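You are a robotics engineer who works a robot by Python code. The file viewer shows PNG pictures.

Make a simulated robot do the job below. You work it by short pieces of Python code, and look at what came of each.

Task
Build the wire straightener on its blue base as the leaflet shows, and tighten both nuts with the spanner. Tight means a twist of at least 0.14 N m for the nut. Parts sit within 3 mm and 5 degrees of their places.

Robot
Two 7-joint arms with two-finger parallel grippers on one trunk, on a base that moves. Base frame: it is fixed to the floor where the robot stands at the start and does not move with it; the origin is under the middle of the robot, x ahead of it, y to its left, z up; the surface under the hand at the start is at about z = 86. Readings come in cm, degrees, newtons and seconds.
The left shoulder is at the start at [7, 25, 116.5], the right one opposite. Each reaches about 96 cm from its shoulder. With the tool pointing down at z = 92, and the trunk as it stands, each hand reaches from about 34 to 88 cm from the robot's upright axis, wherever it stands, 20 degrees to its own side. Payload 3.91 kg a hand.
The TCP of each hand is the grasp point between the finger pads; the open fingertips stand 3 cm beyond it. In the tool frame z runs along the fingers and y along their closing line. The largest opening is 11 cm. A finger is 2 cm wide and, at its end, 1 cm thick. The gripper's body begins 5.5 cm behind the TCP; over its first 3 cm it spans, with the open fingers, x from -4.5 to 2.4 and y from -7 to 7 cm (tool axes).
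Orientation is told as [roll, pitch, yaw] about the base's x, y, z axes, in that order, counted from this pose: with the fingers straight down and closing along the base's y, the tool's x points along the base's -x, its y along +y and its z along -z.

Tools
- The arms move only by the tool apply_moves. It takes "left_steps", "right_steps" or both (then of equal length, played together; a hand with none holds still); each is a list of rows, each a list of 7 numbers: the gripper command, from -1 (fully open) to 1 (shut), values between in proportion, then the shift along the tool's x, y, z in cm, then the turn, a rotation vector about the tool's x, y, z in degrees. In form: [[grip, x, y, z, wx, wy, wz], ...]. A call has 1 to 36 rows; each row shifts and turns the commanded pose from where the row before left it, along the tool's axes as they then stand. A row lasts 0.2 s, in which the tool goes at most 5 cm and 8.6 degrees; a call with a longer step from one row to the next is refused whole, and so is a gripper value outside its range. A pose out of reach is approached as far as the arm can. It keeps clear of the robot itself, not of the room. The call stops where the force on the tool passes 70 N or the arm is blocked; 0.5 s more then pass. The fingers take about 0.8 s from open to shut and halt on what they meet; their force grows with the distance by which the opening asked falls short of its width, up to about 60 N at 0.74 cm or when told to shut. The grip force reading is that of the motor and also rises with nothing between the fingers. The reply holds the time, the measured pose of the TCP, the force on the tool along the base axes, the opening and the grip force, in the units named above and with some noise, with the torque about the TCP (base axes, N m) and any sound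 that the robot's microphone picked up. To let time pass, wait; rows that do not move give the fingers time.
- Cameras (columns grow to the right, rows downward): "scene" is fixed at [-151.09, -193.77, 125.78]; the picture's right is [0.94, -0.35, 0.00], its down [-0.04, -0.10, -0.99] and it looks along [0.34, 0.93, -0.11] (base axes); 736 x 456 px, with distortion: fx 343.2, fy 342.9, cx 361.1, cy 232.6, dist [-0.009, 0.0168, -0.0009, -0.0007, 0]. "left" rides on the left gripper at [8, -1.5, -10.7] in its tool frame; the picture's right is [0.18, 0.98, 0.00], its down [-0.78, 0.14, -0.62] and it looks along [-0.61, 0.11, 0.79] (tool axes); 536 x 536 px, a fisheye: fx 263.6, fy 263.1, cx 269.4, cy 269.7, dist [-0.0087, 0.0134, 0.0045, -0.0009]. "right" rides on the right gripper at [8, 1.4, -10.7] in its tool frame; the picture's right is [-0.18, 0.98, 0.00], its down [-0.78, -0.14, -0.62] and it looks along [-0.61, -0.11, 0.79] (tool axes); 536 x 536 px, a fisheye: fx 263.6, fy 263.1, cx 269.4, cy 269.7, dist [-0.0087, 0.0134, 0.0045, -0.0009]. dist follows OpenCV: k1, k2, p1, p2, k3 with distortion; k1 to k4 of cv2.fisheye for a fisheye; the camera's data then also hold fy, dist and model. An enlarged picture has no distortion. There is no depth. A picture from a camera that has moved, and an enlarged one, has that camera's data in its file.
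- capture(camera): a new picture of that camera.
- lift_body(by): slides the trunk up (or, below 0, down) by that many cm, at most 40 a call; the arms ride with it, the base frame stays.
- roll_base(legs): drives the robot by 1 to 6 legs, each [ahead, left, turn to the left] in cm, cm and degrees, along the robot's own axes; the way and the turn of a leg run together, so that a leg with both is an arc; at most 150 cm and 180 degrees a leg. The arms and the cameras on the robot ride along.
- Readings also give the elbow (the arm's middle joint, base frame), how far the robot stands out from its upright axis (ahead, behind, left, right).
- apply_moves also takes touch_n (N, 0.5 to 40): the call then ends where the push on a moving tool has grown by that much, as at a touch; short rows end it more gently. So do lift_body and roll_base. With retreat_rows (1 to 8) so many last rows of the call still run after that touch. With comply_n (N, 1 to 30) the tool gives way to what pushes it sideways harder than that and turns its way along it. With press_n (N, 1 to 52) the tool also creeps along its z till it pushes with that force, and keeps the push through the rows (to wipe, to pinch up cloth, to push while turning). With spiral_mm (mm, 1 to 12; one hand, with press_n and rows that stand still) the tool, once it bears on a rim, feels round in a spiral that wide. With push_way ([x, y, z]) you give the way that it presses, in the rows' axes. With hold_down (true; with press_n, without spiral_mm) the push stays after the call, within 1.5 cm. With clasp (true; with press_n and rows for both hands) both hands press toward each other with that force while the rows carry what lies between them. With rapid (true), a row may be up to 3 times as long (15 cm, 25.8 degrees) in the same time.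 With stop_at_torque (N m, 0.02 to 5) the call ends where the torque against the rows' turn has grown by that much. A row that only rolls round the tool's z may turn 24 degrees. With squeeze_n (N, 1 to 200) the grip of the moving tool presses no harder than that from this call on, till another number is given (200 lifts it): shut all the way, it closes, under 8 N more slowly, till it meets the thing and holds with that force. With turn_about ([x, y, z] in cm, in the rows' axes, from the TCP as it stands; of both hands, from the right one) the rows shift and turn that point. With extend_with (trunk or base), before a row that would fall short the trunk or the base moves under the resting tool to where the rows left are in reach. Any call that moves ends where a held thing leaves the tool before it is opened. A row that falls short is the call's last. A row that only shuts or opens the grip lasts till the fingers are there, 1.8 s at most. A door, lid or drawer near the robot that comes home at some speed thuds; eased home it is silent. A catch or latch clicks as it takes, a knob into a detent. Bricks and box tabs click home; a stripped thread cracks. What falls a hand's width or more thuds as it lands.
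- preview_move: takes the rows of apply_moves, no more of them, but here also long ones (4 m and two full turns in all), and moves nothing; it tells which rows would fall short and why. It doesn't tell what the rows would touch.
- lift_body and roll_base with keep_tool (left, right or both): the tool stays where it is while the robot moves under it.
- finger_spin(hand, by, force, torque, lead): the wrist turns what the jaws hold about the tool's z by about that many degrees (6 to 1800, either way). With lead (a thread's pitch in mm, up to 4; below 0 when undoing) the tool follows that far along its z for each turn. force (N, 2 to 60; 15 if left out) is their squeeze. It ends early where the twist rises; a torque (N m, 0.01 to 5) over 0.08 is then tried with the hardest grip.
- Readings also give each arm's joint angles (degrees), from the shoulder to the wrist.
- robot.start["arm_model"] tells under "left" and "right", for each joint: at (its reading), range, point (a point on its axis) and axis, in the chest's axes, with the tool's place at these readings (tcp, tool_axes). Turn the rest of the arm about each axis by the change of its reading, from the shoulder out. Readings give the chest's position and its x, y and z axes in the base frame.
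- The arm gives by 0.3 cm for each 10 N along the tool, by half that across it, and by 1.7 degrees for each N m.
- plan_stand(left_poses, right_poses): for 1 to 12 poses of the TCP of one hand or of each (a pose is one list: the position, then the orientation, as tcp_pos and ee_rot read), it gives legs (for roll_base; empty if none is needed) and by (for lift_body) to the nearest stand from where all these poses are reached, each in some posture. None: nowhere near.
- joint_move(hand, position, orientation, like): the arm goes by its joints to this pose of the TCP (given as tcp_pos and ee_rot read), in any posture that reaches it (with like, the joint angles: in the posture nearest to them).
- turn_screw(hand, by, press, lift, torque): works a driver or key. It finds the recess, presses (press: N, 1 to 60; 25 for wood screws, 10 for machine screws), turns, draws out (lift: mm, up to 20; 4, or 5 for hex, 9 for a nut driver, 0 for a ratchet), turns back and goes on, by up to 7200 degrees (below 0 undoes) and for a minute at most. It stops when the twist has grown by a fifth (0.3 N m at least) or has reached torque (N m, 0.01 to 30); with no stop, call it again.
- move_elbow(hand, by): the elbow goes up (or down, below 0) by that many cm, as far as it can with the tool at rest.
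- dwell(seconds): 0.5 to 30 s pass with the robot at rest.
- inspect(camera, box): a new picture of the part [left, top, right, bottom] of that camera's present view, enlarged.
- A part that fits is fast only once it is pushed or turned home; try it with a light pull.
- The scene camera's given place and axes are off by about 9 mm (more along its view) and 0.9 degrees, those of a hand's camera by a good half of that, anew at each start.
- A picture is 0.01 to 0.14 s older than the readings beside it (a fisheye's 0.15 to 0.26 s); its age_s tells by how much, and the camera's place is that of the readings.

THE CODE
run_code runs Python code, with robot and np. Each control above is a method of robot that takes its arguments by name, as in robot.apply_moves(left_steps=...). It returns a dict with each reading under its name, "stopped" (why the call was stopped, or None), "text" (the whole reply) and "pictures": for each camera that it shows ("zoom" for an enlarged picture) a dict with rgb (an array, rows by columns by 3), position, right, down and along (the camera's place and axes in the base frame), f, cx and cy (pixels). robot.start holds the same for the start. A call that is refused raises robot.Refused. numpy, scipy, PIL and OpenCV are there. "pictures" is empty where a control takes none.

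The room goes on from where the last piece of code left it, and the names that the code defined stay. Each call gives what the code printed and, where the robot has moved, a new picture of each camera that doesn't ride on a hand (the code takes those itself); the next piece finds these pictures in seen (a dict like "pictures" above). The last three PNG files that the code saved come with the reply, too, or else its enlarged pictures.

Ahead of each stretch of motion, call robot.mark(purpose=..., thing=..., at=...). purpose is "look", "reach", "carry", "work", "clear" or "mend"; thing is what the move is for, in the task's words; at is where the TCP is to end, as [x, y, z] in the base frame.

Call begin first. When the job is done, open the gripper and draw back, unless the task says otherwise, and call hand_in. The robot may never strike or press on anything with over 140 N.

Request:
begin()

```text
The code runs in /workdir/runs/start0.
clock: 0.0
left_tcp_pos: [49.87, -4.87, 120.19]
left_ee_rot: [0.1, 0.2, 0.1]
left_wrist_force: [-0.6, 0.3, 0.9]
left_ft_torque: [-0.02, 0.02, -0.03]
left_opening: 11.02
left_grasp_force: 0.1
left_joint angles: [102.5, 9.3, -70.2, 91.6, -76.3, 110.9, -93.1]
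left_elbow: [45.43, 29.64, 125.96]
right_tcp_pos: [43.12, -50.32, 121.57]
right_ee_rot: [0.0, 0.0, 0.0]
right_wrist_force: [-0.1, -0.1, 0.4]
right_ft_torque: [-0.02, 0.04, 0.0]
right_opening: 10.97
right_grasp_force: 0.0
right_joint angles: [2.9, 115.0, 14.7, 105.3, 119.0, -98.9, 20.3]
right_elbow: [8.25, -61.01, 133.91]
trunk travel left (down, up): [-60.0, 34.0]
robot x, y, heading: [-0.19, 0.06, 0.0]
stands out: [54.7, 29.0, 36.6, 69.4]
chest position: [0.32, -0.2, 116.5]
chest axes: [[1.0, 0.0, -0.0032], [0.0, 1.0, 0.0019], [0.0032, -0.0019, 1.0]]
at 0 s; pictures: scene
```

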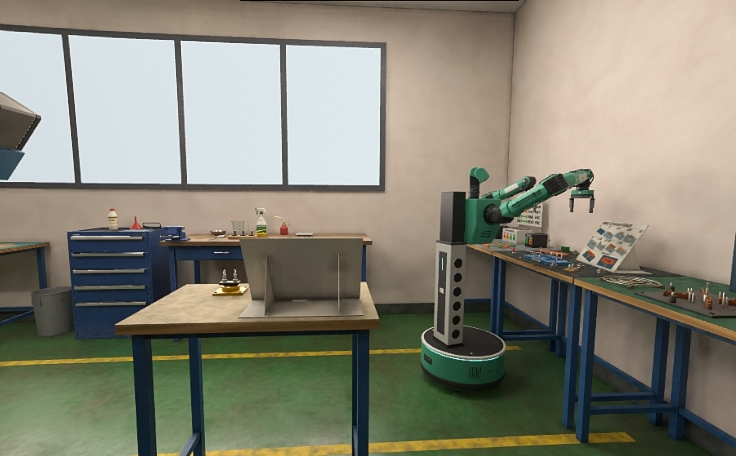

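```python
from PIL import Image
import os
def save(pic,name):
    Image.fromarray(pic['rgb']).save(name)
print(robot.start.keys())
for c in ['left','right']:
    r=robot.capture(camera=c)
    p=r['pictures'][c]
    print({k:v for k,v in p.items() if k!='rgb'})
    save(p,c+'.png')
r=robot.inspect(camera='scene',box=[480,180,680,320])
save(r['pictures']['zoom'],'z.png')
print(r['text'])
print(robot.start['arm_model'])
```

```text
dict_keys(['stopped', 'text', 'clock', 'left_tcp_pos', 'left_ee_rot', 'left_wrist_force', 'left_ft_torque', 'left_opening', 'left_grasp_force', 'left_joint angles', 'left_elbow', 'right_tcp_pos', 'right_ee_rot', 'right_wrist_force', 'right_ft_torque', 'right_opening', 'right_grasp_force', 'right_joint angles', 'right_elbow', 'trunk travel left (down, up)', 'robot x, y, heading', 'stands out', 'chest position', 'chest axes', 'pictures', 'arm_model'])
{'position': array([ 41.93,  -6.32, 131.17]), 'right': array([-0.178 ,  0.9841,  0.0024]), 'down': array([0.7768, 0.139 , 0.6141]), 'along': array([ 0.604 ,  0.1111, -0.7892]), 'f': 263.6, 'cx': 269.4, 'cy': 269.7, 'fy': 263.1, 'dist': array([-0.0087,  0.0134,  0.0045, -0.0009]), 'model': 'fisheye', 'age_s': 0.173}
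{'position': array([ 35.25, -48.87, 132.24]), 'right': array([0.1793, 0.9838, 0.    ]), 'down': array([ 0.7762, -0.1415,  0.6145]), 'along': array([ 0.6045, -0.1101, -0.789 ]), 'f': 263.6, 'cx': 269.4, 'cy': 269.7, 'fy': 263.1, 'dist': array([-0.0087,  0.0134,  0.0045, -0.0009]), 'model': 'fisheye', 'age_s': 0.207}
3.24 times; it has an f, cx and cy of its own
{'left': {'at': [102.52, 9.34, -70.25, 91.56, -76.28, 110.87, -93.09], 'range': [[-66.0, 170.0], [-23.0, 147.0], [-147.0, 147.0], [2.0, 144.0], [-164.0, 164.0], [-115.0, 115.0], [-172.0, 172.0]], 'point': [[6.63, 17.66, 0.02], [6.63, 25.22, 0.01], [18.18, 27.17, 2.61], [45.28, 29.87, 9.4], [47.78, 19.11, 14.11], [49.0, -4.34, 23.14], [49.03, -4.36, 17.64]], 'axis': [[0.0, -1.0, 0.0019], [-0.2199, 0.0018, 0.9755], [-0.9626, -0.1627, -0.2167], [0.2604, -0.3352, -0.9054], [-0.0485, 0.9321, -0.359], [0.9985, 0.054, 0.0052], [-0.0054, 0.0027, 1.0]], 'slides': [False, False, False, False, False, False, False], 'tcp': [49.1, -4.4, 4.14], 'tool_axes': [[-1.0, -0.0001, -0.0054], [-0.0001, 1.0, -0.0027], [0.0054, -0.0027, -1.0]]}, 'right': {'at': [2.94, 114.96, 14.66, 105.34, 118.98, -98.95, 20.32], 'range': [[-66.0, 170.0], [-23.0, 147.0], [-147.0, 147.0], [2.0, 144.0], [-164.0, 164.0], [-115.0, 115.0], [-172.0, 172.0]], 'point': [[6.63, -17.22, 0.09], [6.63, -24.78, 0.1], [6.35, -35.65, 5.18], [7.61, -60.8, 17.59], [19.03, -58.43, 20.44], [42.32, -49.8, 24.46], [42.35, -49.82, 18.96]], 'axis': [[0.0, -1.0, 0.0019], [-0.9985, -0.0001, -0.0545], [-0.023, -0.9058, 0.4231], [-0.3004, 0.4099, 0.8613], [0.9257, 0.343, 0.1596], [0.3468, -0.9379, 0.0047], [0.0055, -0.003, -1.0]], 'slides': [False, False, False, False, False, False, False], 'tcp': [42.43, -49.86, 5.46], 'tool_axes': [[-1.0, 0.0005, -0.0055], [0.0005, 1.0, -0.003],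 [0.0055, -0.003, -1.0]]}}
at 0 s; pictures: left.png, right.png, z.png
```

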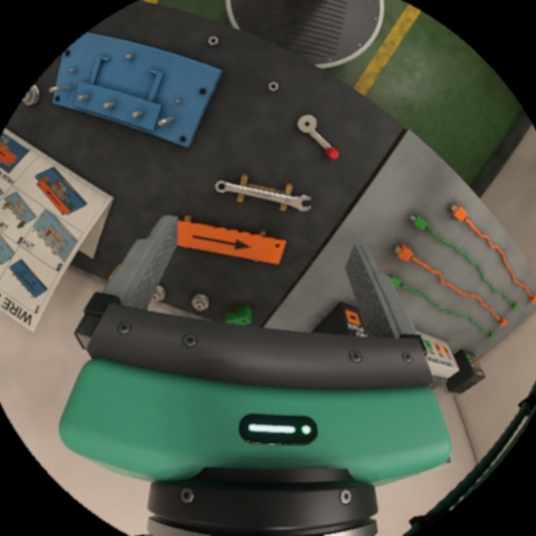

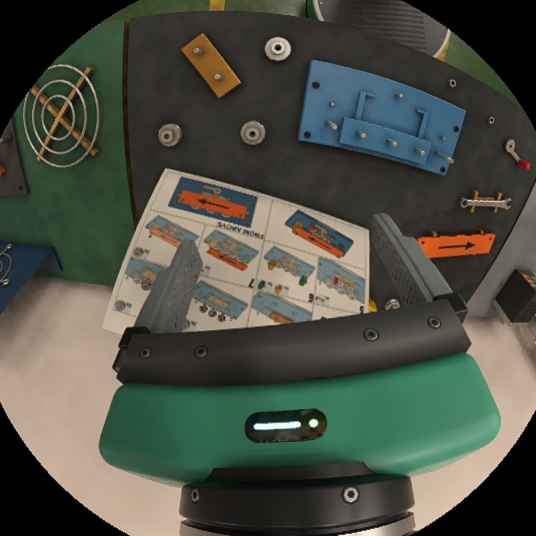

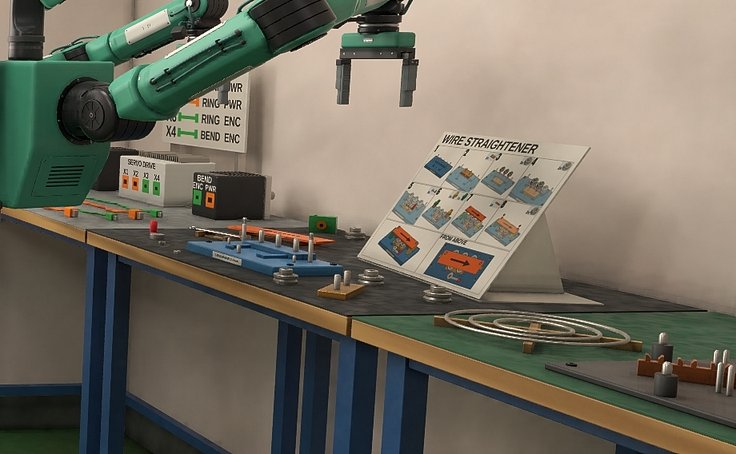

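```python
r=robot.inspect(camera='scene',box=[572,212,652,272])
save(r['pictures']['zoom'],'z1.png');print(r['text'])
print({k:v for k,v in r['pictures']['zoom'].items() if k!='rgb'}, r['pictures']['zoom']['rgb'].shape)
r=robot.inspect(camera='right',box=[100,160,380,340])
im=r['pictures']['zoom']['rgb'];Image.fromarray(im[::-1,::-1]).save('z2.png');print(r['text'])
print({k:v for k,v in r['pictures']['zoom'].items() if k!='rgb'}, im.shape)
r=robot.inspect(camera='left',box=[0,130,130,335])
im=r['pictures']['zoom']['rgb'];Image.fromarray(im[::-1,::-1]).save('z3.png');print(r['text'])
```

```text
7.55 times; it has an f, cx and cy of its own
{'position': array([-151.09, -193.77,  125.78]), 'right': array([ 0.9379, -0.3469,  0.    ]), 'down': array([-0.0386, -0.1045, -0.9938]), 'along': array([ 0.3448,  0.9321, -0.1114]), 'f': 2592.3, 'cx': -1528.7, 'cy': 154.9, 'age_s': 0.115} (454, 736, 3)
1.58 times; it has an f, cx and cy of its own
{'position': array([ 35.25, -48.87, 132.24]), 'right': array([0.1793, 0.9838, 0.    ]), 'down': array([ 0.7762, -0.1415,  0.6145]), 'along': array([ 0.6045, -0.1101, -0.789 ]), 'f': 417.5, 'cx': 336.6, 'cy': 310.0, 'age_s': 0.207} (536, 536, 3)
0.80 times; it has an f, cx and cy of its own
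at 0 s; pictures: z1.png, z2.png, z3.png
```

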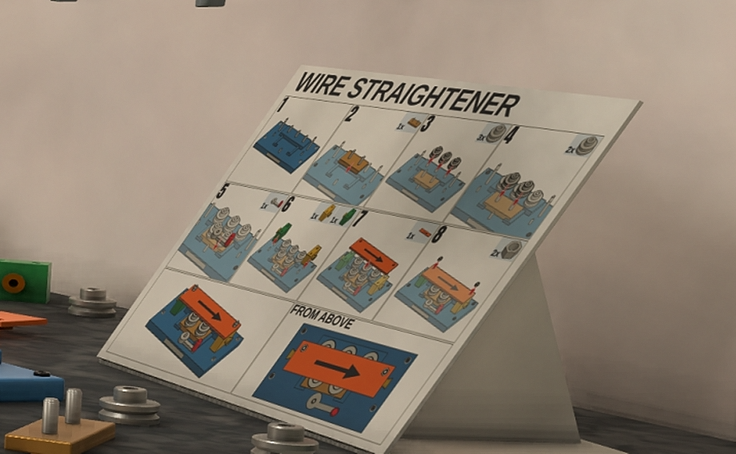

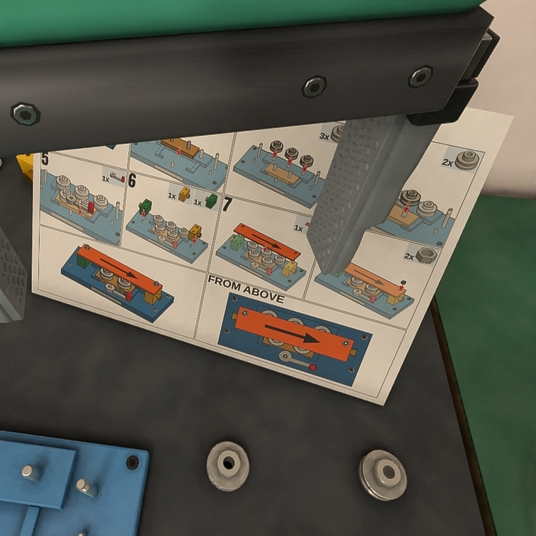

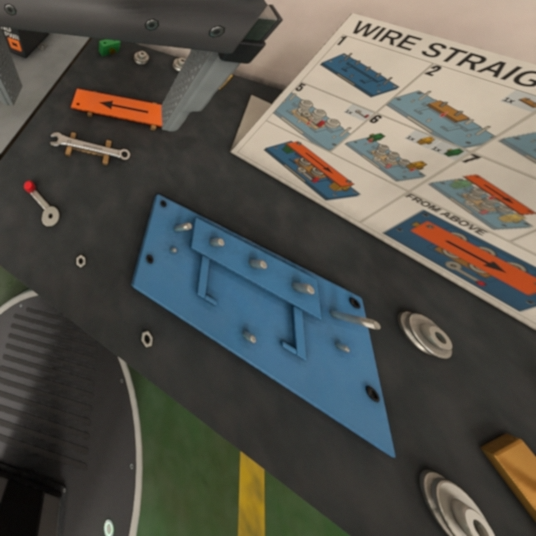

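```python
def zoom(cam,box,name=None,flip=False):
    r=robot.inspect(camera=cam,box=box)
    p=r['pictures']['zoom']
    if name:
        im=p['rgb']
        Image.fromarray(im[::-1,::-1] if flip else im).save(name)
    return p
zoom('right',[165,170,265,250],'z1.png',True)
zoom('right',[270,195,370,285],'z2.png',True)
zoom('right',[200,225,300,325],'z3.png',True)
```

```text
at 0 s; pictures: z1.png, z2.png, z3.png
```

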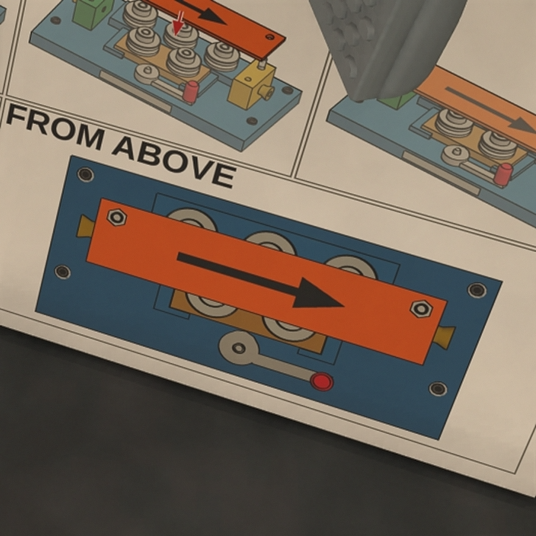

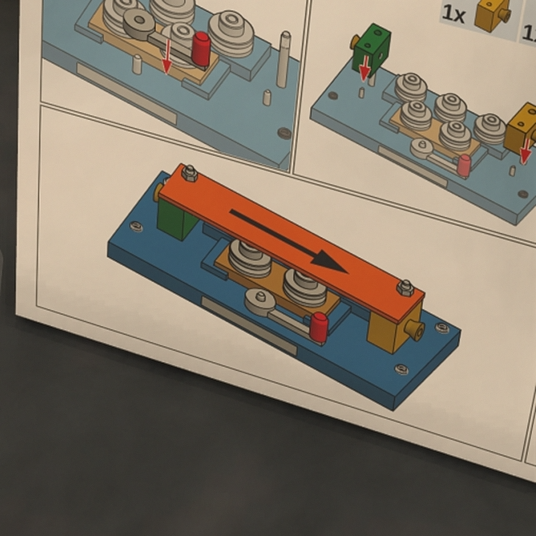

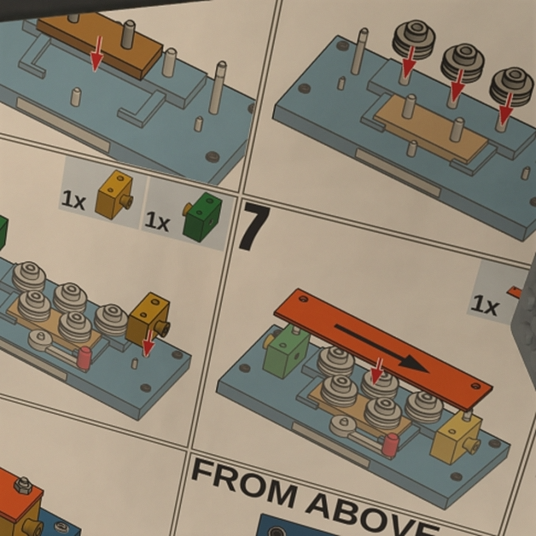

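```python
zoom('scene',[595,220,640,248],'z1.png')
zoom('right',[300,250,372,322],'z2.png',True)
zoom('right',[120,215,200,305],'z3.png',True)
```

```text
at 0 s; pictures: z1.png, z2.png, z3.png
```

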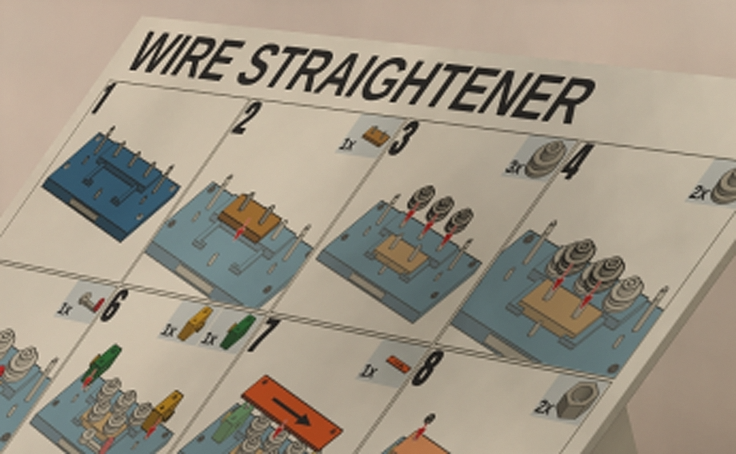

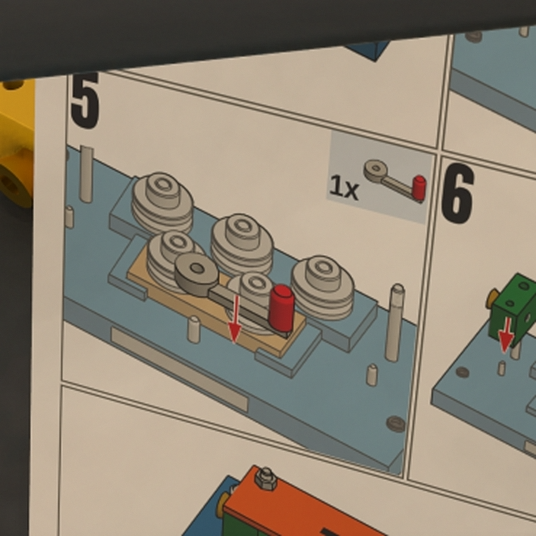

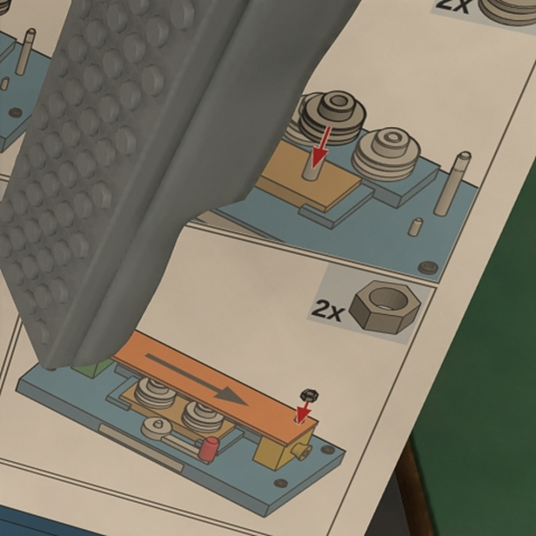

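```python
zoom('right',[295,40,475,190],'z1.png',True)
zoom('right',[150,20,300,160],'z2.png',True)
zoom('left',[130,200,300,340],'z3.png',True)
```

```text
at 0 s; pictures: z1.png, z2.png, z3.png
```

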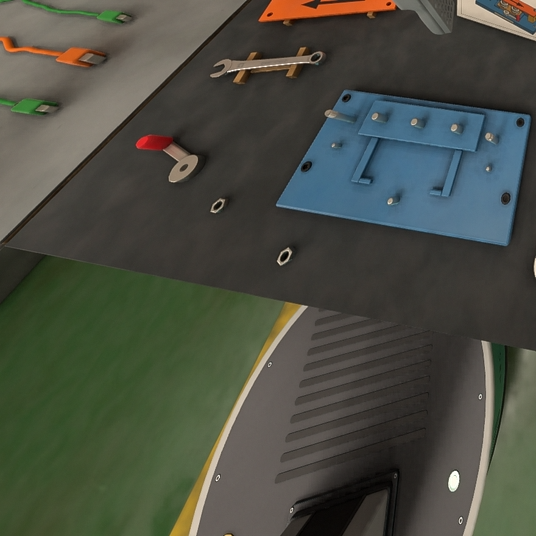

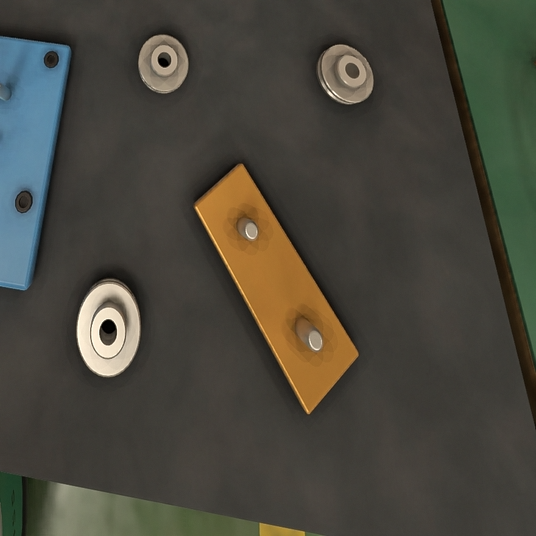

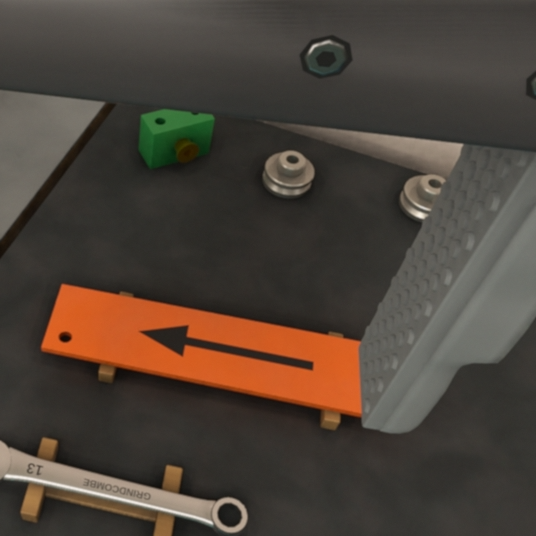

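```python
import cv2, pickle
from scipy.spatial.transform import Rotation as Rot
from PIL import ImageDraw
def Rcam(p): return np.array([p['right'],p['down'],p['along']],float)  # rows
def project(p,P):
    P=np.asarray(P,float); sh=P.shape[:-1]; P=P.reshape(-1,3)
    Q=(P-p['position'])@Rcam(p).T
    fx=p['f']; fy=p.get('fy',fx)
    if p.get('model')=='fisheye':
        r=np.hypot(Q[:,0],Q[:,1]); th=np.arctan2(r,Q[:,2]); k=p['dist']
        td=th*(1+k[0]*th**2+k[1]*th**4+k[2]*th**6+k[3]*th**8)
        s=td/np.maximum(r,1e-9)
        u=fx*Q[:,0]*s+p['cx']; v=fy*Q[:,1]*s+p['cy']
    else:
        z=np.where(Q[:,2]>1e-6,Q[:,2],1e-6)
        x=Q[:,0]/z; y=Q[:,1]/z
        if 'dist' in p:
            k1,k2,p1,p2,k3=p['dist']; r2=x*x+y*y; c=1+k1*r2+k2*r2*r2+k3*r2**3
            x,y=x*c+2*p1*x*y+p2*(r2+2*x*x), y*c+p1*(r2+2*y*y)+2*p2*x*y
        u=fx*x+p['cx']; v=fy*y+p['cy']
    return np.stack([u,v],-1).reshape(sh+(2,))
def ray(p,uv):
    fx=p['f']; fy=p.get('fy',fx)
    x=(uv[0]-p['cx'])/fx; y=(uv[1]-p['cy'])/fy
    if p.get('model')=='fisheye':
        td=np.hypot(x,y); th=td; k=p['dist']
        for i in range(20): th=td/(1+k[0]*th**2+k[1]*th**4+k[2]*th**6+k[3]*th**8)
        d=np.array([x/max(td,1e-9)*np.sin(th),y/max(td,1e-9)*np.sin(th),np.cos(th)])
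    else: d=np.array([x,y,1.]); d/=np.linalg.norm(d)
    return Rcam(p).T@d
def hit(p,uv,z):
    d=ray(p,uv); return p['position']+d*(z-p['position'][2])/d[2]
def tri(obs):
    A=np.zeros((3,3));b=np.zeros(3)
    for p,uv in obs:
        d=ray(p,uv); d/=np.linalg.norm(d); M=np.eye(3)-np.outer(d,d); A+=M; b+=M@p['position']
    X=np.linalg.solve(A,b)
    return X,[np.linalg.norm(np.cross(X-p['position'],ray(p,uv))) for p,uv in obs]
def zoom_at(cam,P,half,full=None):
    full=full or robot.capture(camera=cam)['pictures'][cam]
    P=np.asarray(P,float)
    pts=np.array([P+half*np.array([a,b,0]) for a in(-1,0,1) for b in(-1,0,1)])
    uv=project(full,pts); lo=uv.min(0); hi=uv.max(0); c=(lo+hi)/2; h=max(hi-lo)/2
    W,H=full['rgb'].shape[1],full['rgb'].shape[0]
    box=[max(0,c[0]-h),max(0,c[1]-h),min(W,c[0]+h),min(H,c[1]+h)]
    return zoom(cam,[int(round(x)) for x in box])
def ortho(p,x0,x1,y0,y1,z,s=20,grid=5):
    # up = +x, left = +y
    xs=x1-(np.arange(int((x1-x0)*s))+.5)/s; ys=y1-(np.arange(int((y1-y0)*s))+.5)/s
    X,Y=np.meshgrid(xs,ys,indexing='ij')
    uv=project(p,np.stack([X,Y,np.full_like(X,z)],-1)).astype(np.float32)
    im=Image.fromarray(cv2.remap(p['rgb'],uv[...,0],uv[...,1],cv2.INTER_CUBIC))
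    if grid:
        d=ImageDraw.Draw(im,'RGBA')
        for x in np.arange(np.ceil(x0/grid)*grid,x1,grid):
            d.line([(0,(x1-x)*s),(im.size[0],(x1-x)*s)],fill=(0,255,255,70)); d.text((2,(x1-x)*s),'%g'%x,fill=(255,255,0))
        for y in np.arange(np.ceil(y0/grid)*grid,y1,grid):
            d.line([((y1-y)*s,0),((y1-y)*s,im.size[1])],fill=(0,255,255,70)); d.text(((y1-y)*s+2,2),'%g'%y,fill=(255,255,0))
    return im
L0=robot.capture(camera='left')['pictures']['left']; R0=robot.capture(camera='right')['pictures']['right']
ortho(L0,25,100,-85,25,86,s=10).save('a.png'); ortho(R0,25,100,-85,25,86,s=10).save('b.png')
```

```text
at 0 s; pictures: a.png, b.png
```

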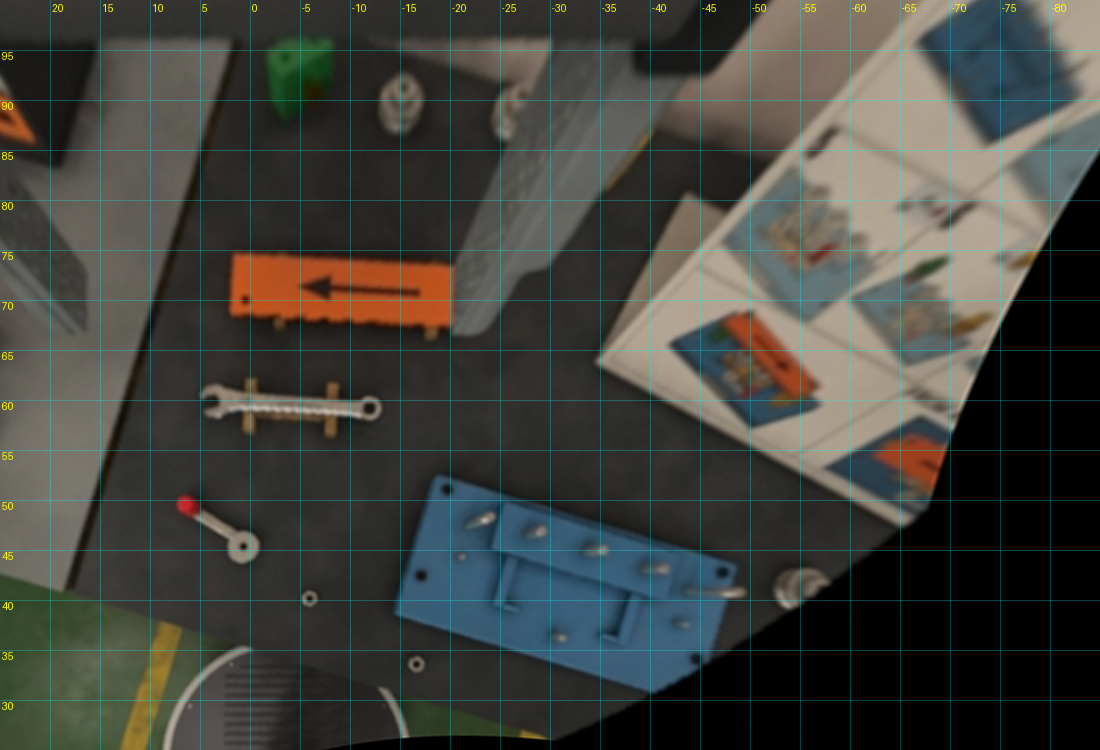

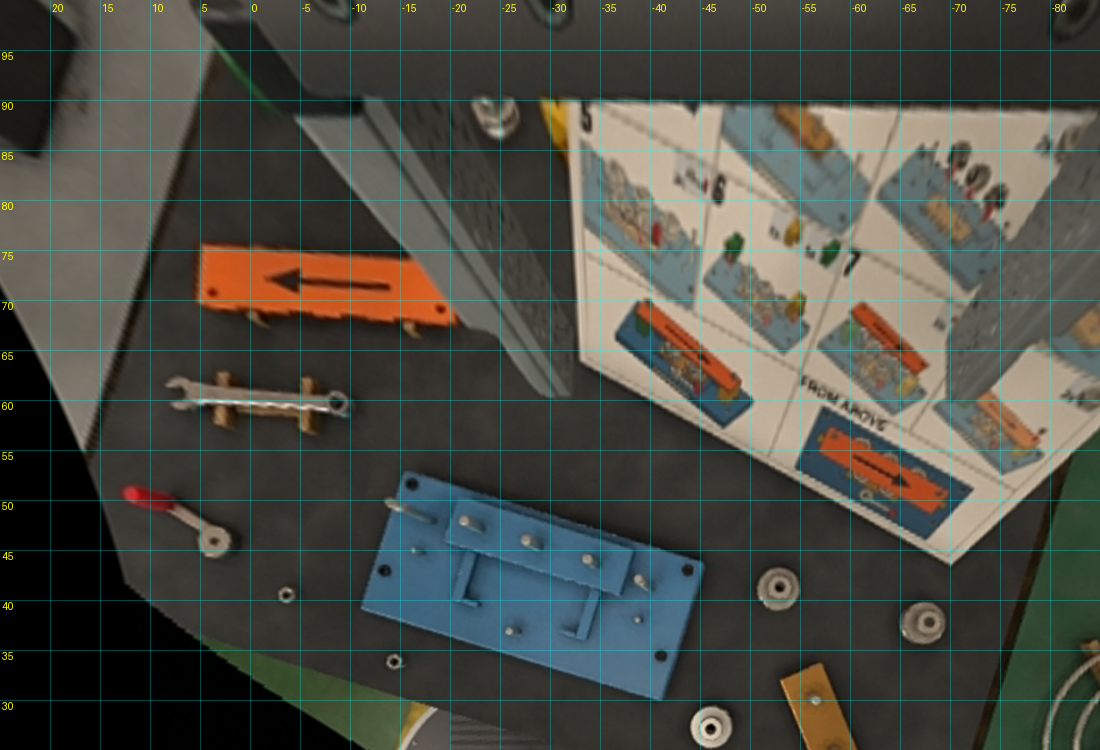

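```python
def mosaic(cam,x0,x1,y0,y1,z,s=40,tile=6,grid=0,full=None):
    full=full or robot.capture(camera=cam)['pictures'][cam]
    out=Image.new('RGB',(int((y1-y0)*s),int((x1-x0)*s)))
    for xa in np.arange(x0,x1,tile):
        for ya in np.arange(y0,y1,tile):
            xb=min(xa+tile,x1); yb=min(ya+tile,y1)
            try: p=zoom_at(cam,[(xa+xb)/2,(ya+yb)/2,z],tile/2+.3,full)
            except Exception as e: continue
            out.paste(ortho(p,xa,xb,ya,yb,z,s,0),(int(round((y1-yb)*s)),int(round((x1-xb)*s))))
    if grid:
        d=ImageDraw.Draw(out,'RGBA')
        for x in np.arange(np.ceil(x0/grid)*grid,x1,grid):
            d.line([(0,(x1-x)*s),(out.size[0],(x1-x)*s)],fill=(0,255,255,50)); d.text((2,(x1-x)*s),'%g'%x,fill=(255,255,0))
        for y in np.arange(np.ceil(y0/grid)*grid,y1,grid):
            d.line([((y1-y)*s,0),((y1-y)*s,out.size[1])],fill=(0,255,255,50)); d.text(((y1-y)*s+2,2),'%g'%y,fill=(255,255,0))
    return out
import time
t=time.time()
mosaic('right',28,56,-48,-8,89,s=28,tile=10,grid=5).save('a.png')
mosaic('left',28,56,-48,-8,89,s=28,tile=10,grid=5).save('b.png')
zoom('scene',[525,232,600,278],'c.png')
print(time.time()-t)
```

```text
35.59782314300537
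at 0 s; pictures: a.png, b.png, c.png
```

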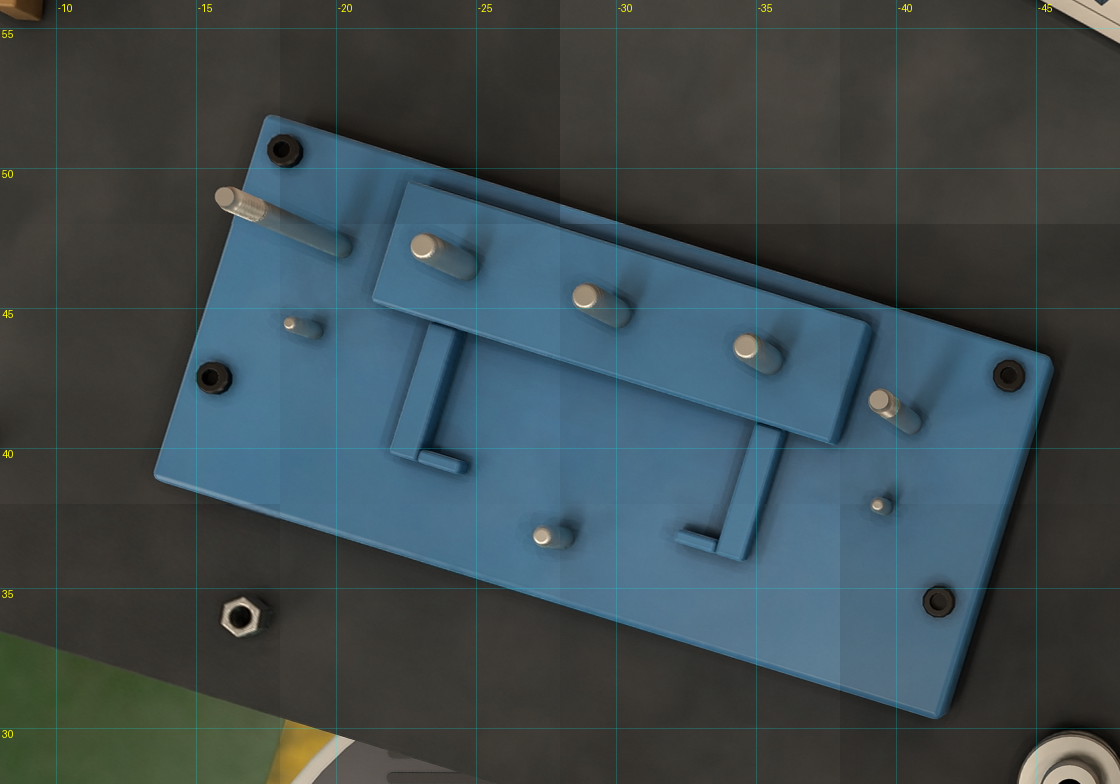

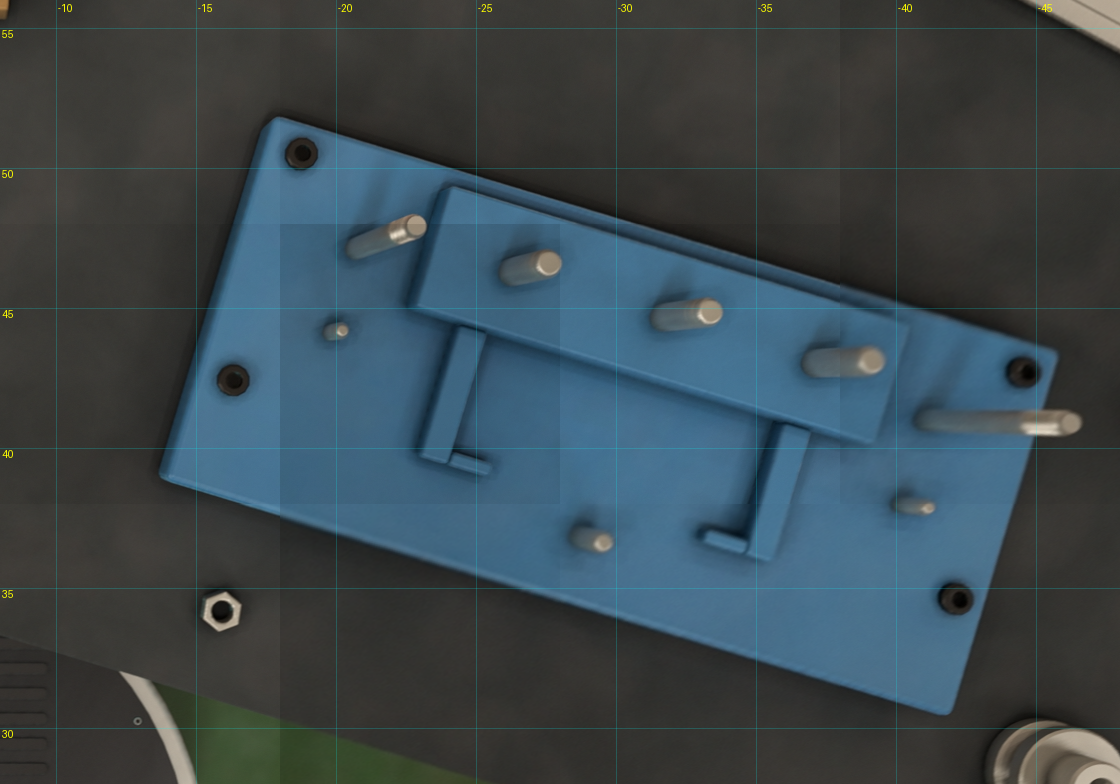

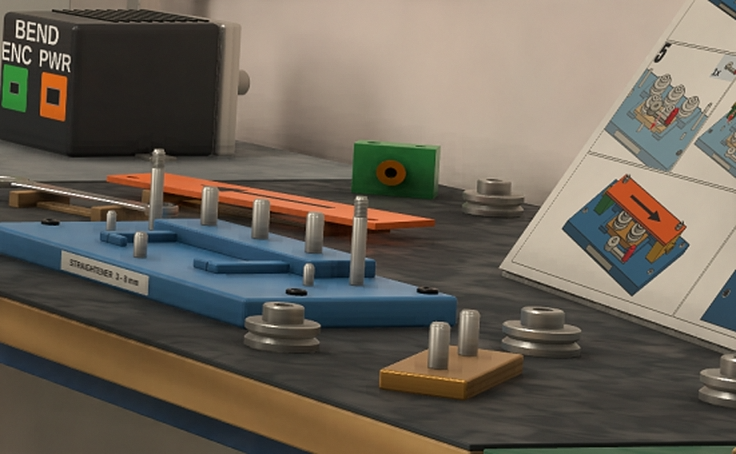

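```python
def trir(obs):
    A=np.zeros((3,3));b=np.zeros(3)
    ds=[]
    for o,P in obs:
        d=np.array(P,float)-o; d/=np.linalg.norm(d); ds.append(d); M=np.eye(3)-np.outer(d,d); A+=M; b+=M@o
    X=np.linalg.solve(A,b)
    return X,np.linalg.norm(np.cross(X-obs[0][0],ds[0]))
F={'studL':((225,197),(415,226)),'studR':((879,400),(1070,422)),'p1':((423,245),(548,263)),'p2':((585,296),(709,311)),'p3':((745,346),(871,360)),
'dL':((289,323),(342,330)),'dR':((877,505),(927,507)),'cam':((541,536),(603,542)),'sBL':((283,149),(302,153)),'sFL':((211,377),(234,380)),'sBR':((1008,374),(1025,371)),'sFR':((938,601),(958,599)),'nut':((240,616),(221,611)),
'cFL':((155,474),(163,475)),'cFR':((940,715),(948,713)),'blkFL':((374,299),(412,304)),'blkFR':((836,441),(874,441)),'railL':((391,450),(421,453)),'railR':((744,558),(770,559))}
W0={}
for k,(a,b) in F.items():
    X,e=trir([(R0['position'],[56-a[1]/28,-8-a[0]/28,89]),(L0['position'],[56-b[1]/28,-8-b[0]/28,89])]); W0[k]=X
    print(k,X.round(2),round(e,2))
d=W0['studL']-W0['studR']; print(np.linalg.norm(d),np.degrees(np.arctan2(d[0],d[1])))
mosaic('right',16,46,-72,-42,88,s=30,tile=15,grid=5).save('a.png')
mosaic('left',36,78,-25,11,88,s=25,tile=14,grid=5).save('b.png')
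mosaic('right',36,78,-25,11,88,s=25,tile=14,grid=5).save('c.png')
```

```text
studL [ 47.09 -20.51  94.9 ] 0.0
studR [ 40.96 -40.68  94.82] 0.11
p1 [ 46.14 -25.52  93.06] 0.02
p2 [ 44.55 -30.75  93.  ] 0.06
p3 [ 42.94 -35.95  93.04] 0.08
dL [ 44.1  -19.61  90.82] 0.02
dR [ 37.96 -39.71  90.68] 0.1
cam [ 36.84 -28.38  91.09] 0.06
sBL [ 50.42 -18.59  89.68] 0.02
sFL [ 42.41 -16.16  89.81] 0.01
sBR [ 42.64 -44.08  89.56] 0.1
sFR [ 34.64 -41.63  89.68] 0.09
nut [ 34.01 -16.05  88.29] 0.03
cFL [ 39.05 -13.77  89.29] 0.0
cFR [ 30.55 -41.63  89.27] 0.06
blkFL [ 45.03 -22.2   90.32] 0.01
blkFR [ 40.2  -38.2   90.28] 0.1
railL [ 39.84 -22.62  90.04] 0.03
railR [ 36.11 -34.88  89.89] 0.05
21.080140737631304 16.919687509445758
at 0 s; pictures: a.png, b.png, c.png
```

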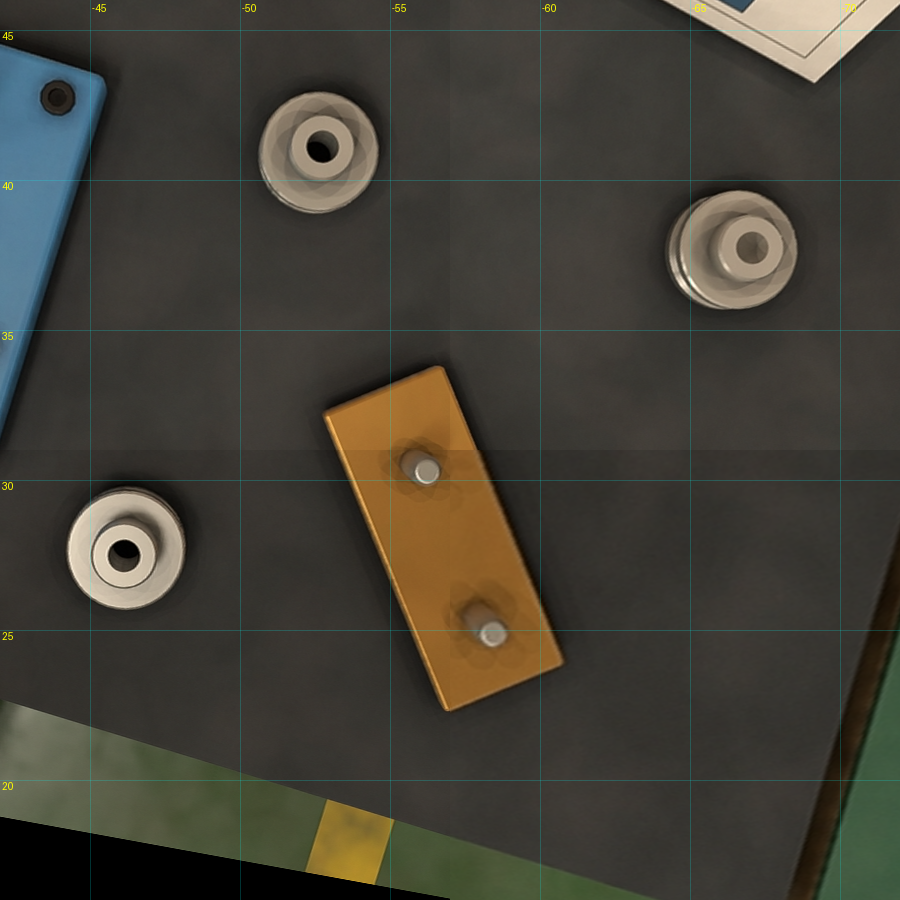

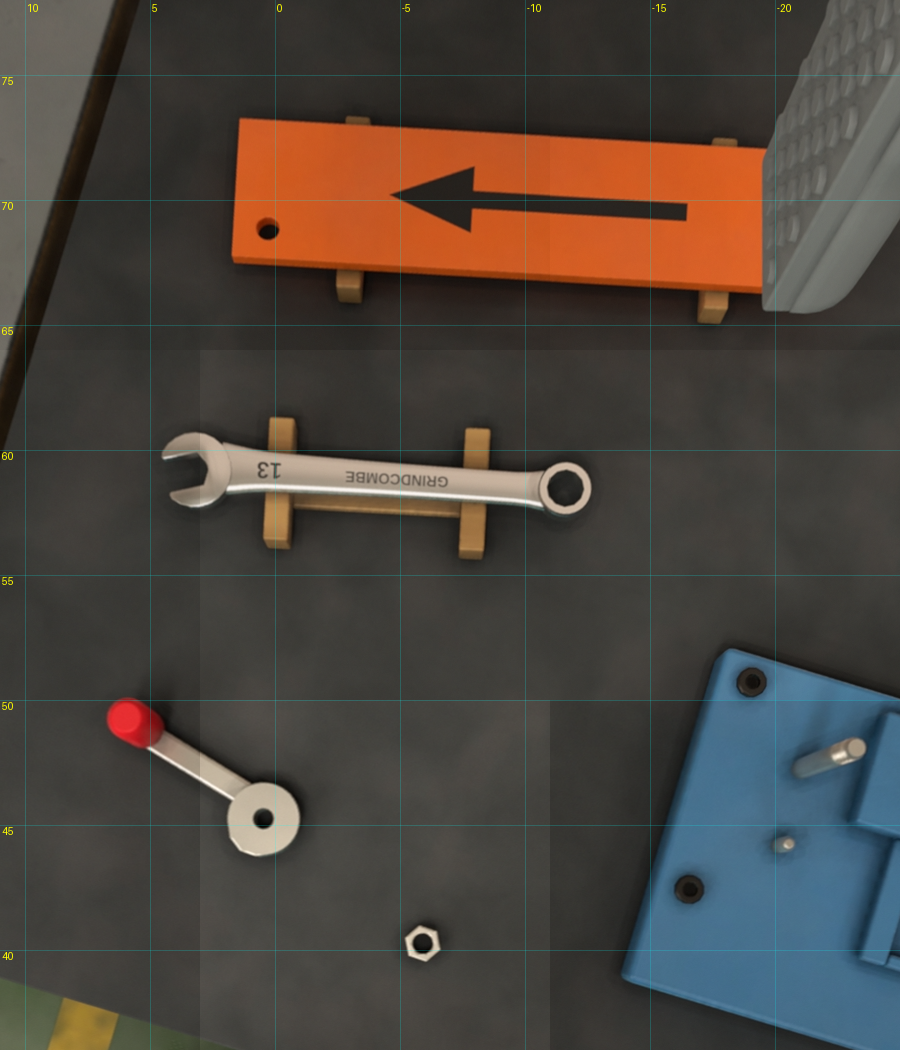

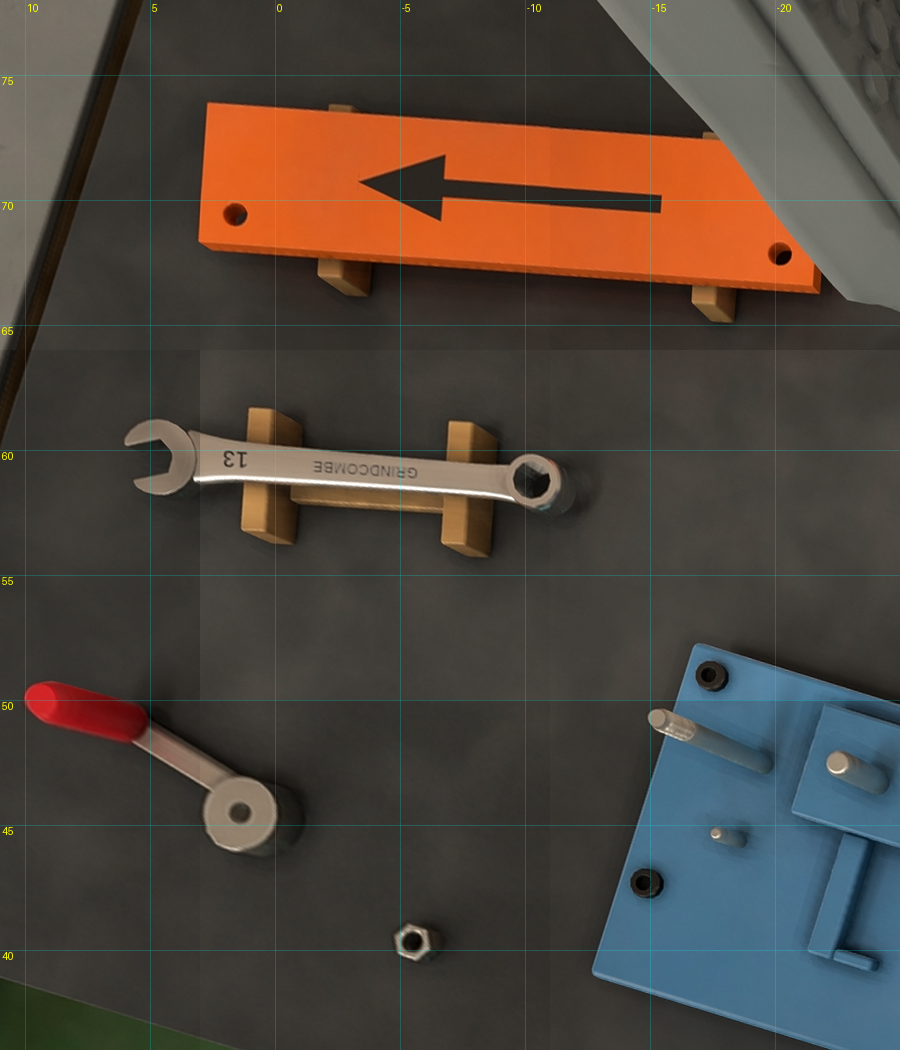

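```python
zA=zoom('left',[140,270,260,335],'a.png',False)
zB=zoom('right',[345,270,425,330],'b.png',False)
zC=zoom('scene',[555,215,655,278],'c.png')
```

```text
at 0 s; pictures: a.png, b.png, c.png
```

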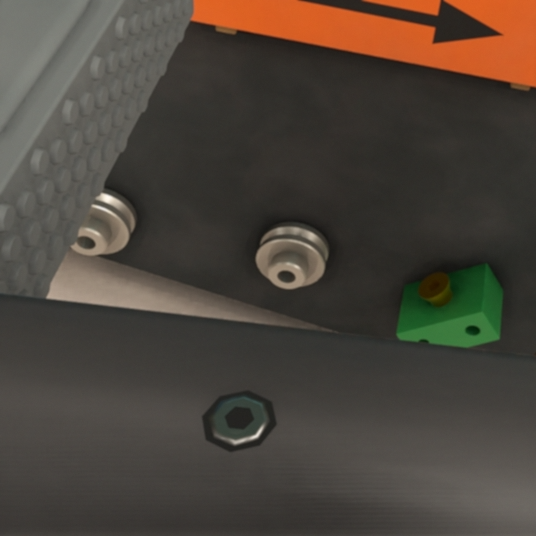

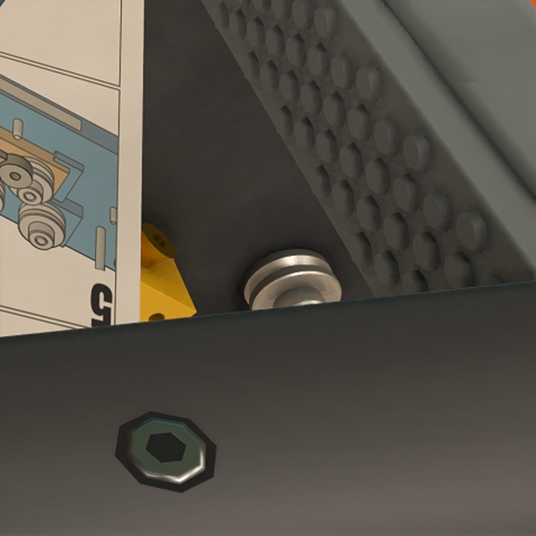

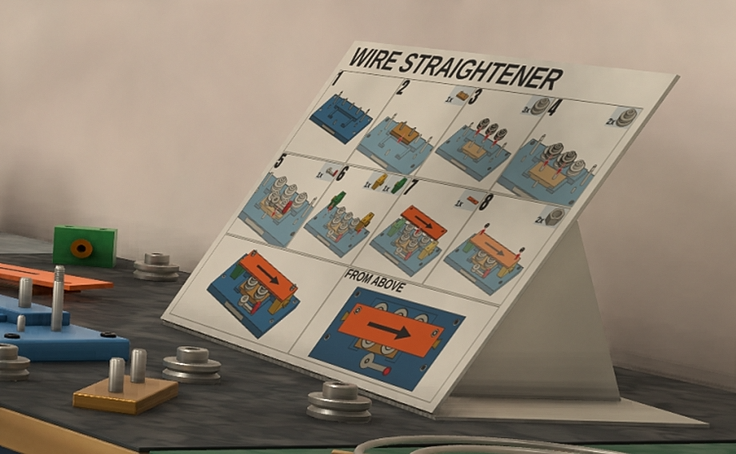

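```python
T=87.6
print('roller4 hub',hit(zA,(286,276),T+2.2),'roller5',hit(zA,(86,242),T+2.2))
print('green bottom corner',hit(zA,(487,265),T),'top',hit(zA,(500,339),T+3.6),hit(zA,(398,337),T+3.6))
print('yellow',hit(zB,(196,315),T+3.6),hit(zB,(175,260),T),hit(zB,(157,238),T+2))
# scene offset from the right stud
print(project(zC,W0['studR']),project(zC,W0['p3']))
off=np.array([59,267])-project(zC,W0['studR'])
zD=zoom('left',[0,130,130,335])
Hh=535
print('leaf BL',tri([(L0,(112,196)),(R0,(369,228))]))
print('leaf TL',tri([(zD,(Hh-352,Hh-14)),(zC,np.array((355,41))-off)]))
print('leaf BL',tri([(zD,(Hh-232,Hh-151)),(zC,np.array((161,320))-off)]))
print('leaf BR',tri([(R0,(166,169)),(zC,np.array((431,414))-off)]))
print('leaf TR',tri([(R0,(103,328)),(zC,np.array((675,74))-off)]))
for nm,a,b in [('lever hole',(263,818),(240,812)),('knob',(124,717),(41,698)),('nutA',(423,943),(412,941)),('cover hole',(267,228),(235,214)),('ring',(565,487),(531,478)),('arrow tip',(390,195),(359,182)),('arrow tail',(686,212),(661,204)),('jaw tip1',(162,454),(125,441)),('jaw tip2',(170,496),(134,479)),('sup1',(282,419),(260,408)),('sup2',(477,429),(460,421))]:
    X,e=trir([(L0['position'],[78-a[1]/25,11-a[0]/25,88]),(R0['position'],[78-b[1]/25,11-b[0]/25,88])]); W0[nm]=X; print(nm,X.round(2),round(e,2))
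```

```text
roller4 hub [ 87.28383151 -14.518421    89.8       ] roller5 [ 86.50191412 -25.3624219   89.8       ]
green bottom corner [86.67159948 -3.28804619 87.6       ] top [88.85700069 -2.02313683 91.2       ] [89.71400726 -7.83222976 91.2       ]
yellow [ 83.9213895  -31.09122556  91.2       ] [ 84.23520871 -30.7895355   87.6       ] [ 80.52727715 -32.46395144  89.6       ]
[ 89.23289414 211.52325945] [ 55.86261597 223.02135714]
leaf BL (array([ 62.44207578, -33.56052534,  87.9226804 ]), [np.float64(0.07236712799571174), np.float64(0.07236792468881101)])
leaf TL (array([ 75.80564285, -40.45209409, 113.26268999]), [np.float64(0.370833263013387), np.float64(0.37082667688350746)])
leaf BL (array([ 63.04191001, -33.76786673,  87.8237522 ]), [np.float64(0.05056092390796813), np.float64(0.05056127342504173)])
leaf BR (array([ 43.78446637, -69.71460455,  87.29680132]), [np.float64(0.34624582484870114), np.float64(0.3462583773126127)])
leaf TR (array([ 56.50014456, -76.69306048, 112.98750108]), [np.float64(0.4786619173549853), np.float64(0.478691834040627)])
lever hole [45.25  0.32 88.95] 0.05
knob [48.88  5.1  91.24] 0.11
nutA [40.3  -5.93 88.45] 0.01
cover hole [68.29  0.12 89.23] 0.16
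ring [ 58.07 -11.45  89.37] 0.07
arrow tip [69.58 -4.66 89.21] 0.14
arrow tail [ 68.96 -16.22  89.01] 0.07
jaw tip1 [59.38  4.14 89.46] 0.14
jaw tip2 [57.85  3.84 89.42] 0.21
sup1 [61.   -0.41 88.87] 0.14
sup2 [60.65 -8.07 88.69] 0.1
at 0 s; pictures: 074_zoom.png
```

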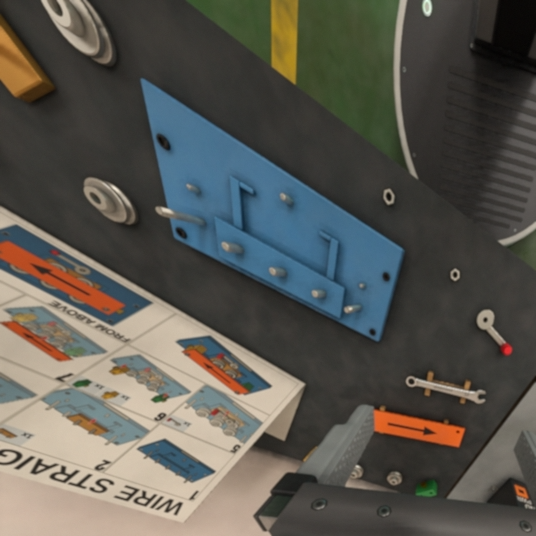

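```python
for i in range(4):
    r=robot.capture(camera='right')
    p=r['pictures']['right']
    print(list(r.keys())[:6],r.get('right_tcp_pos'),r.get('right_ee_rot'),p['position'],p['along'],r.get('clock'))
print(r['text'])
zW=zoom('scene',[560,300,736,456],'a.png')
zF=zoom('right',[360,200,480,330],'b.png')
zG=zoom('right',[110,230,230,350],'c.png')
```

```text
['stopped', 'text', 'taken', 'pictures'] None None [ 35.25 -48.87 132.24] [ 0.6045 -0.1101 -0.789 ] None
['stopped', 'text', 'taken', 'pictures'] None None [ 35.25 -48.87 132.24] [ 0.6045 -0.1101 -0.789 ] None
['stopped', 'text', 'taken', 'pictures'] None None [ 35.25 -48.87 132.24] [ 0.6045 -0.1101 -0.789 ] None
['stopped', 'text', 'taken', 'pictures'] None None [ 35.25 -48.87 132.24] [ 0.6045 -0.1101 -0.789 ] None
taken
at 0 s; pictures: a.png, b.png, c.png
```

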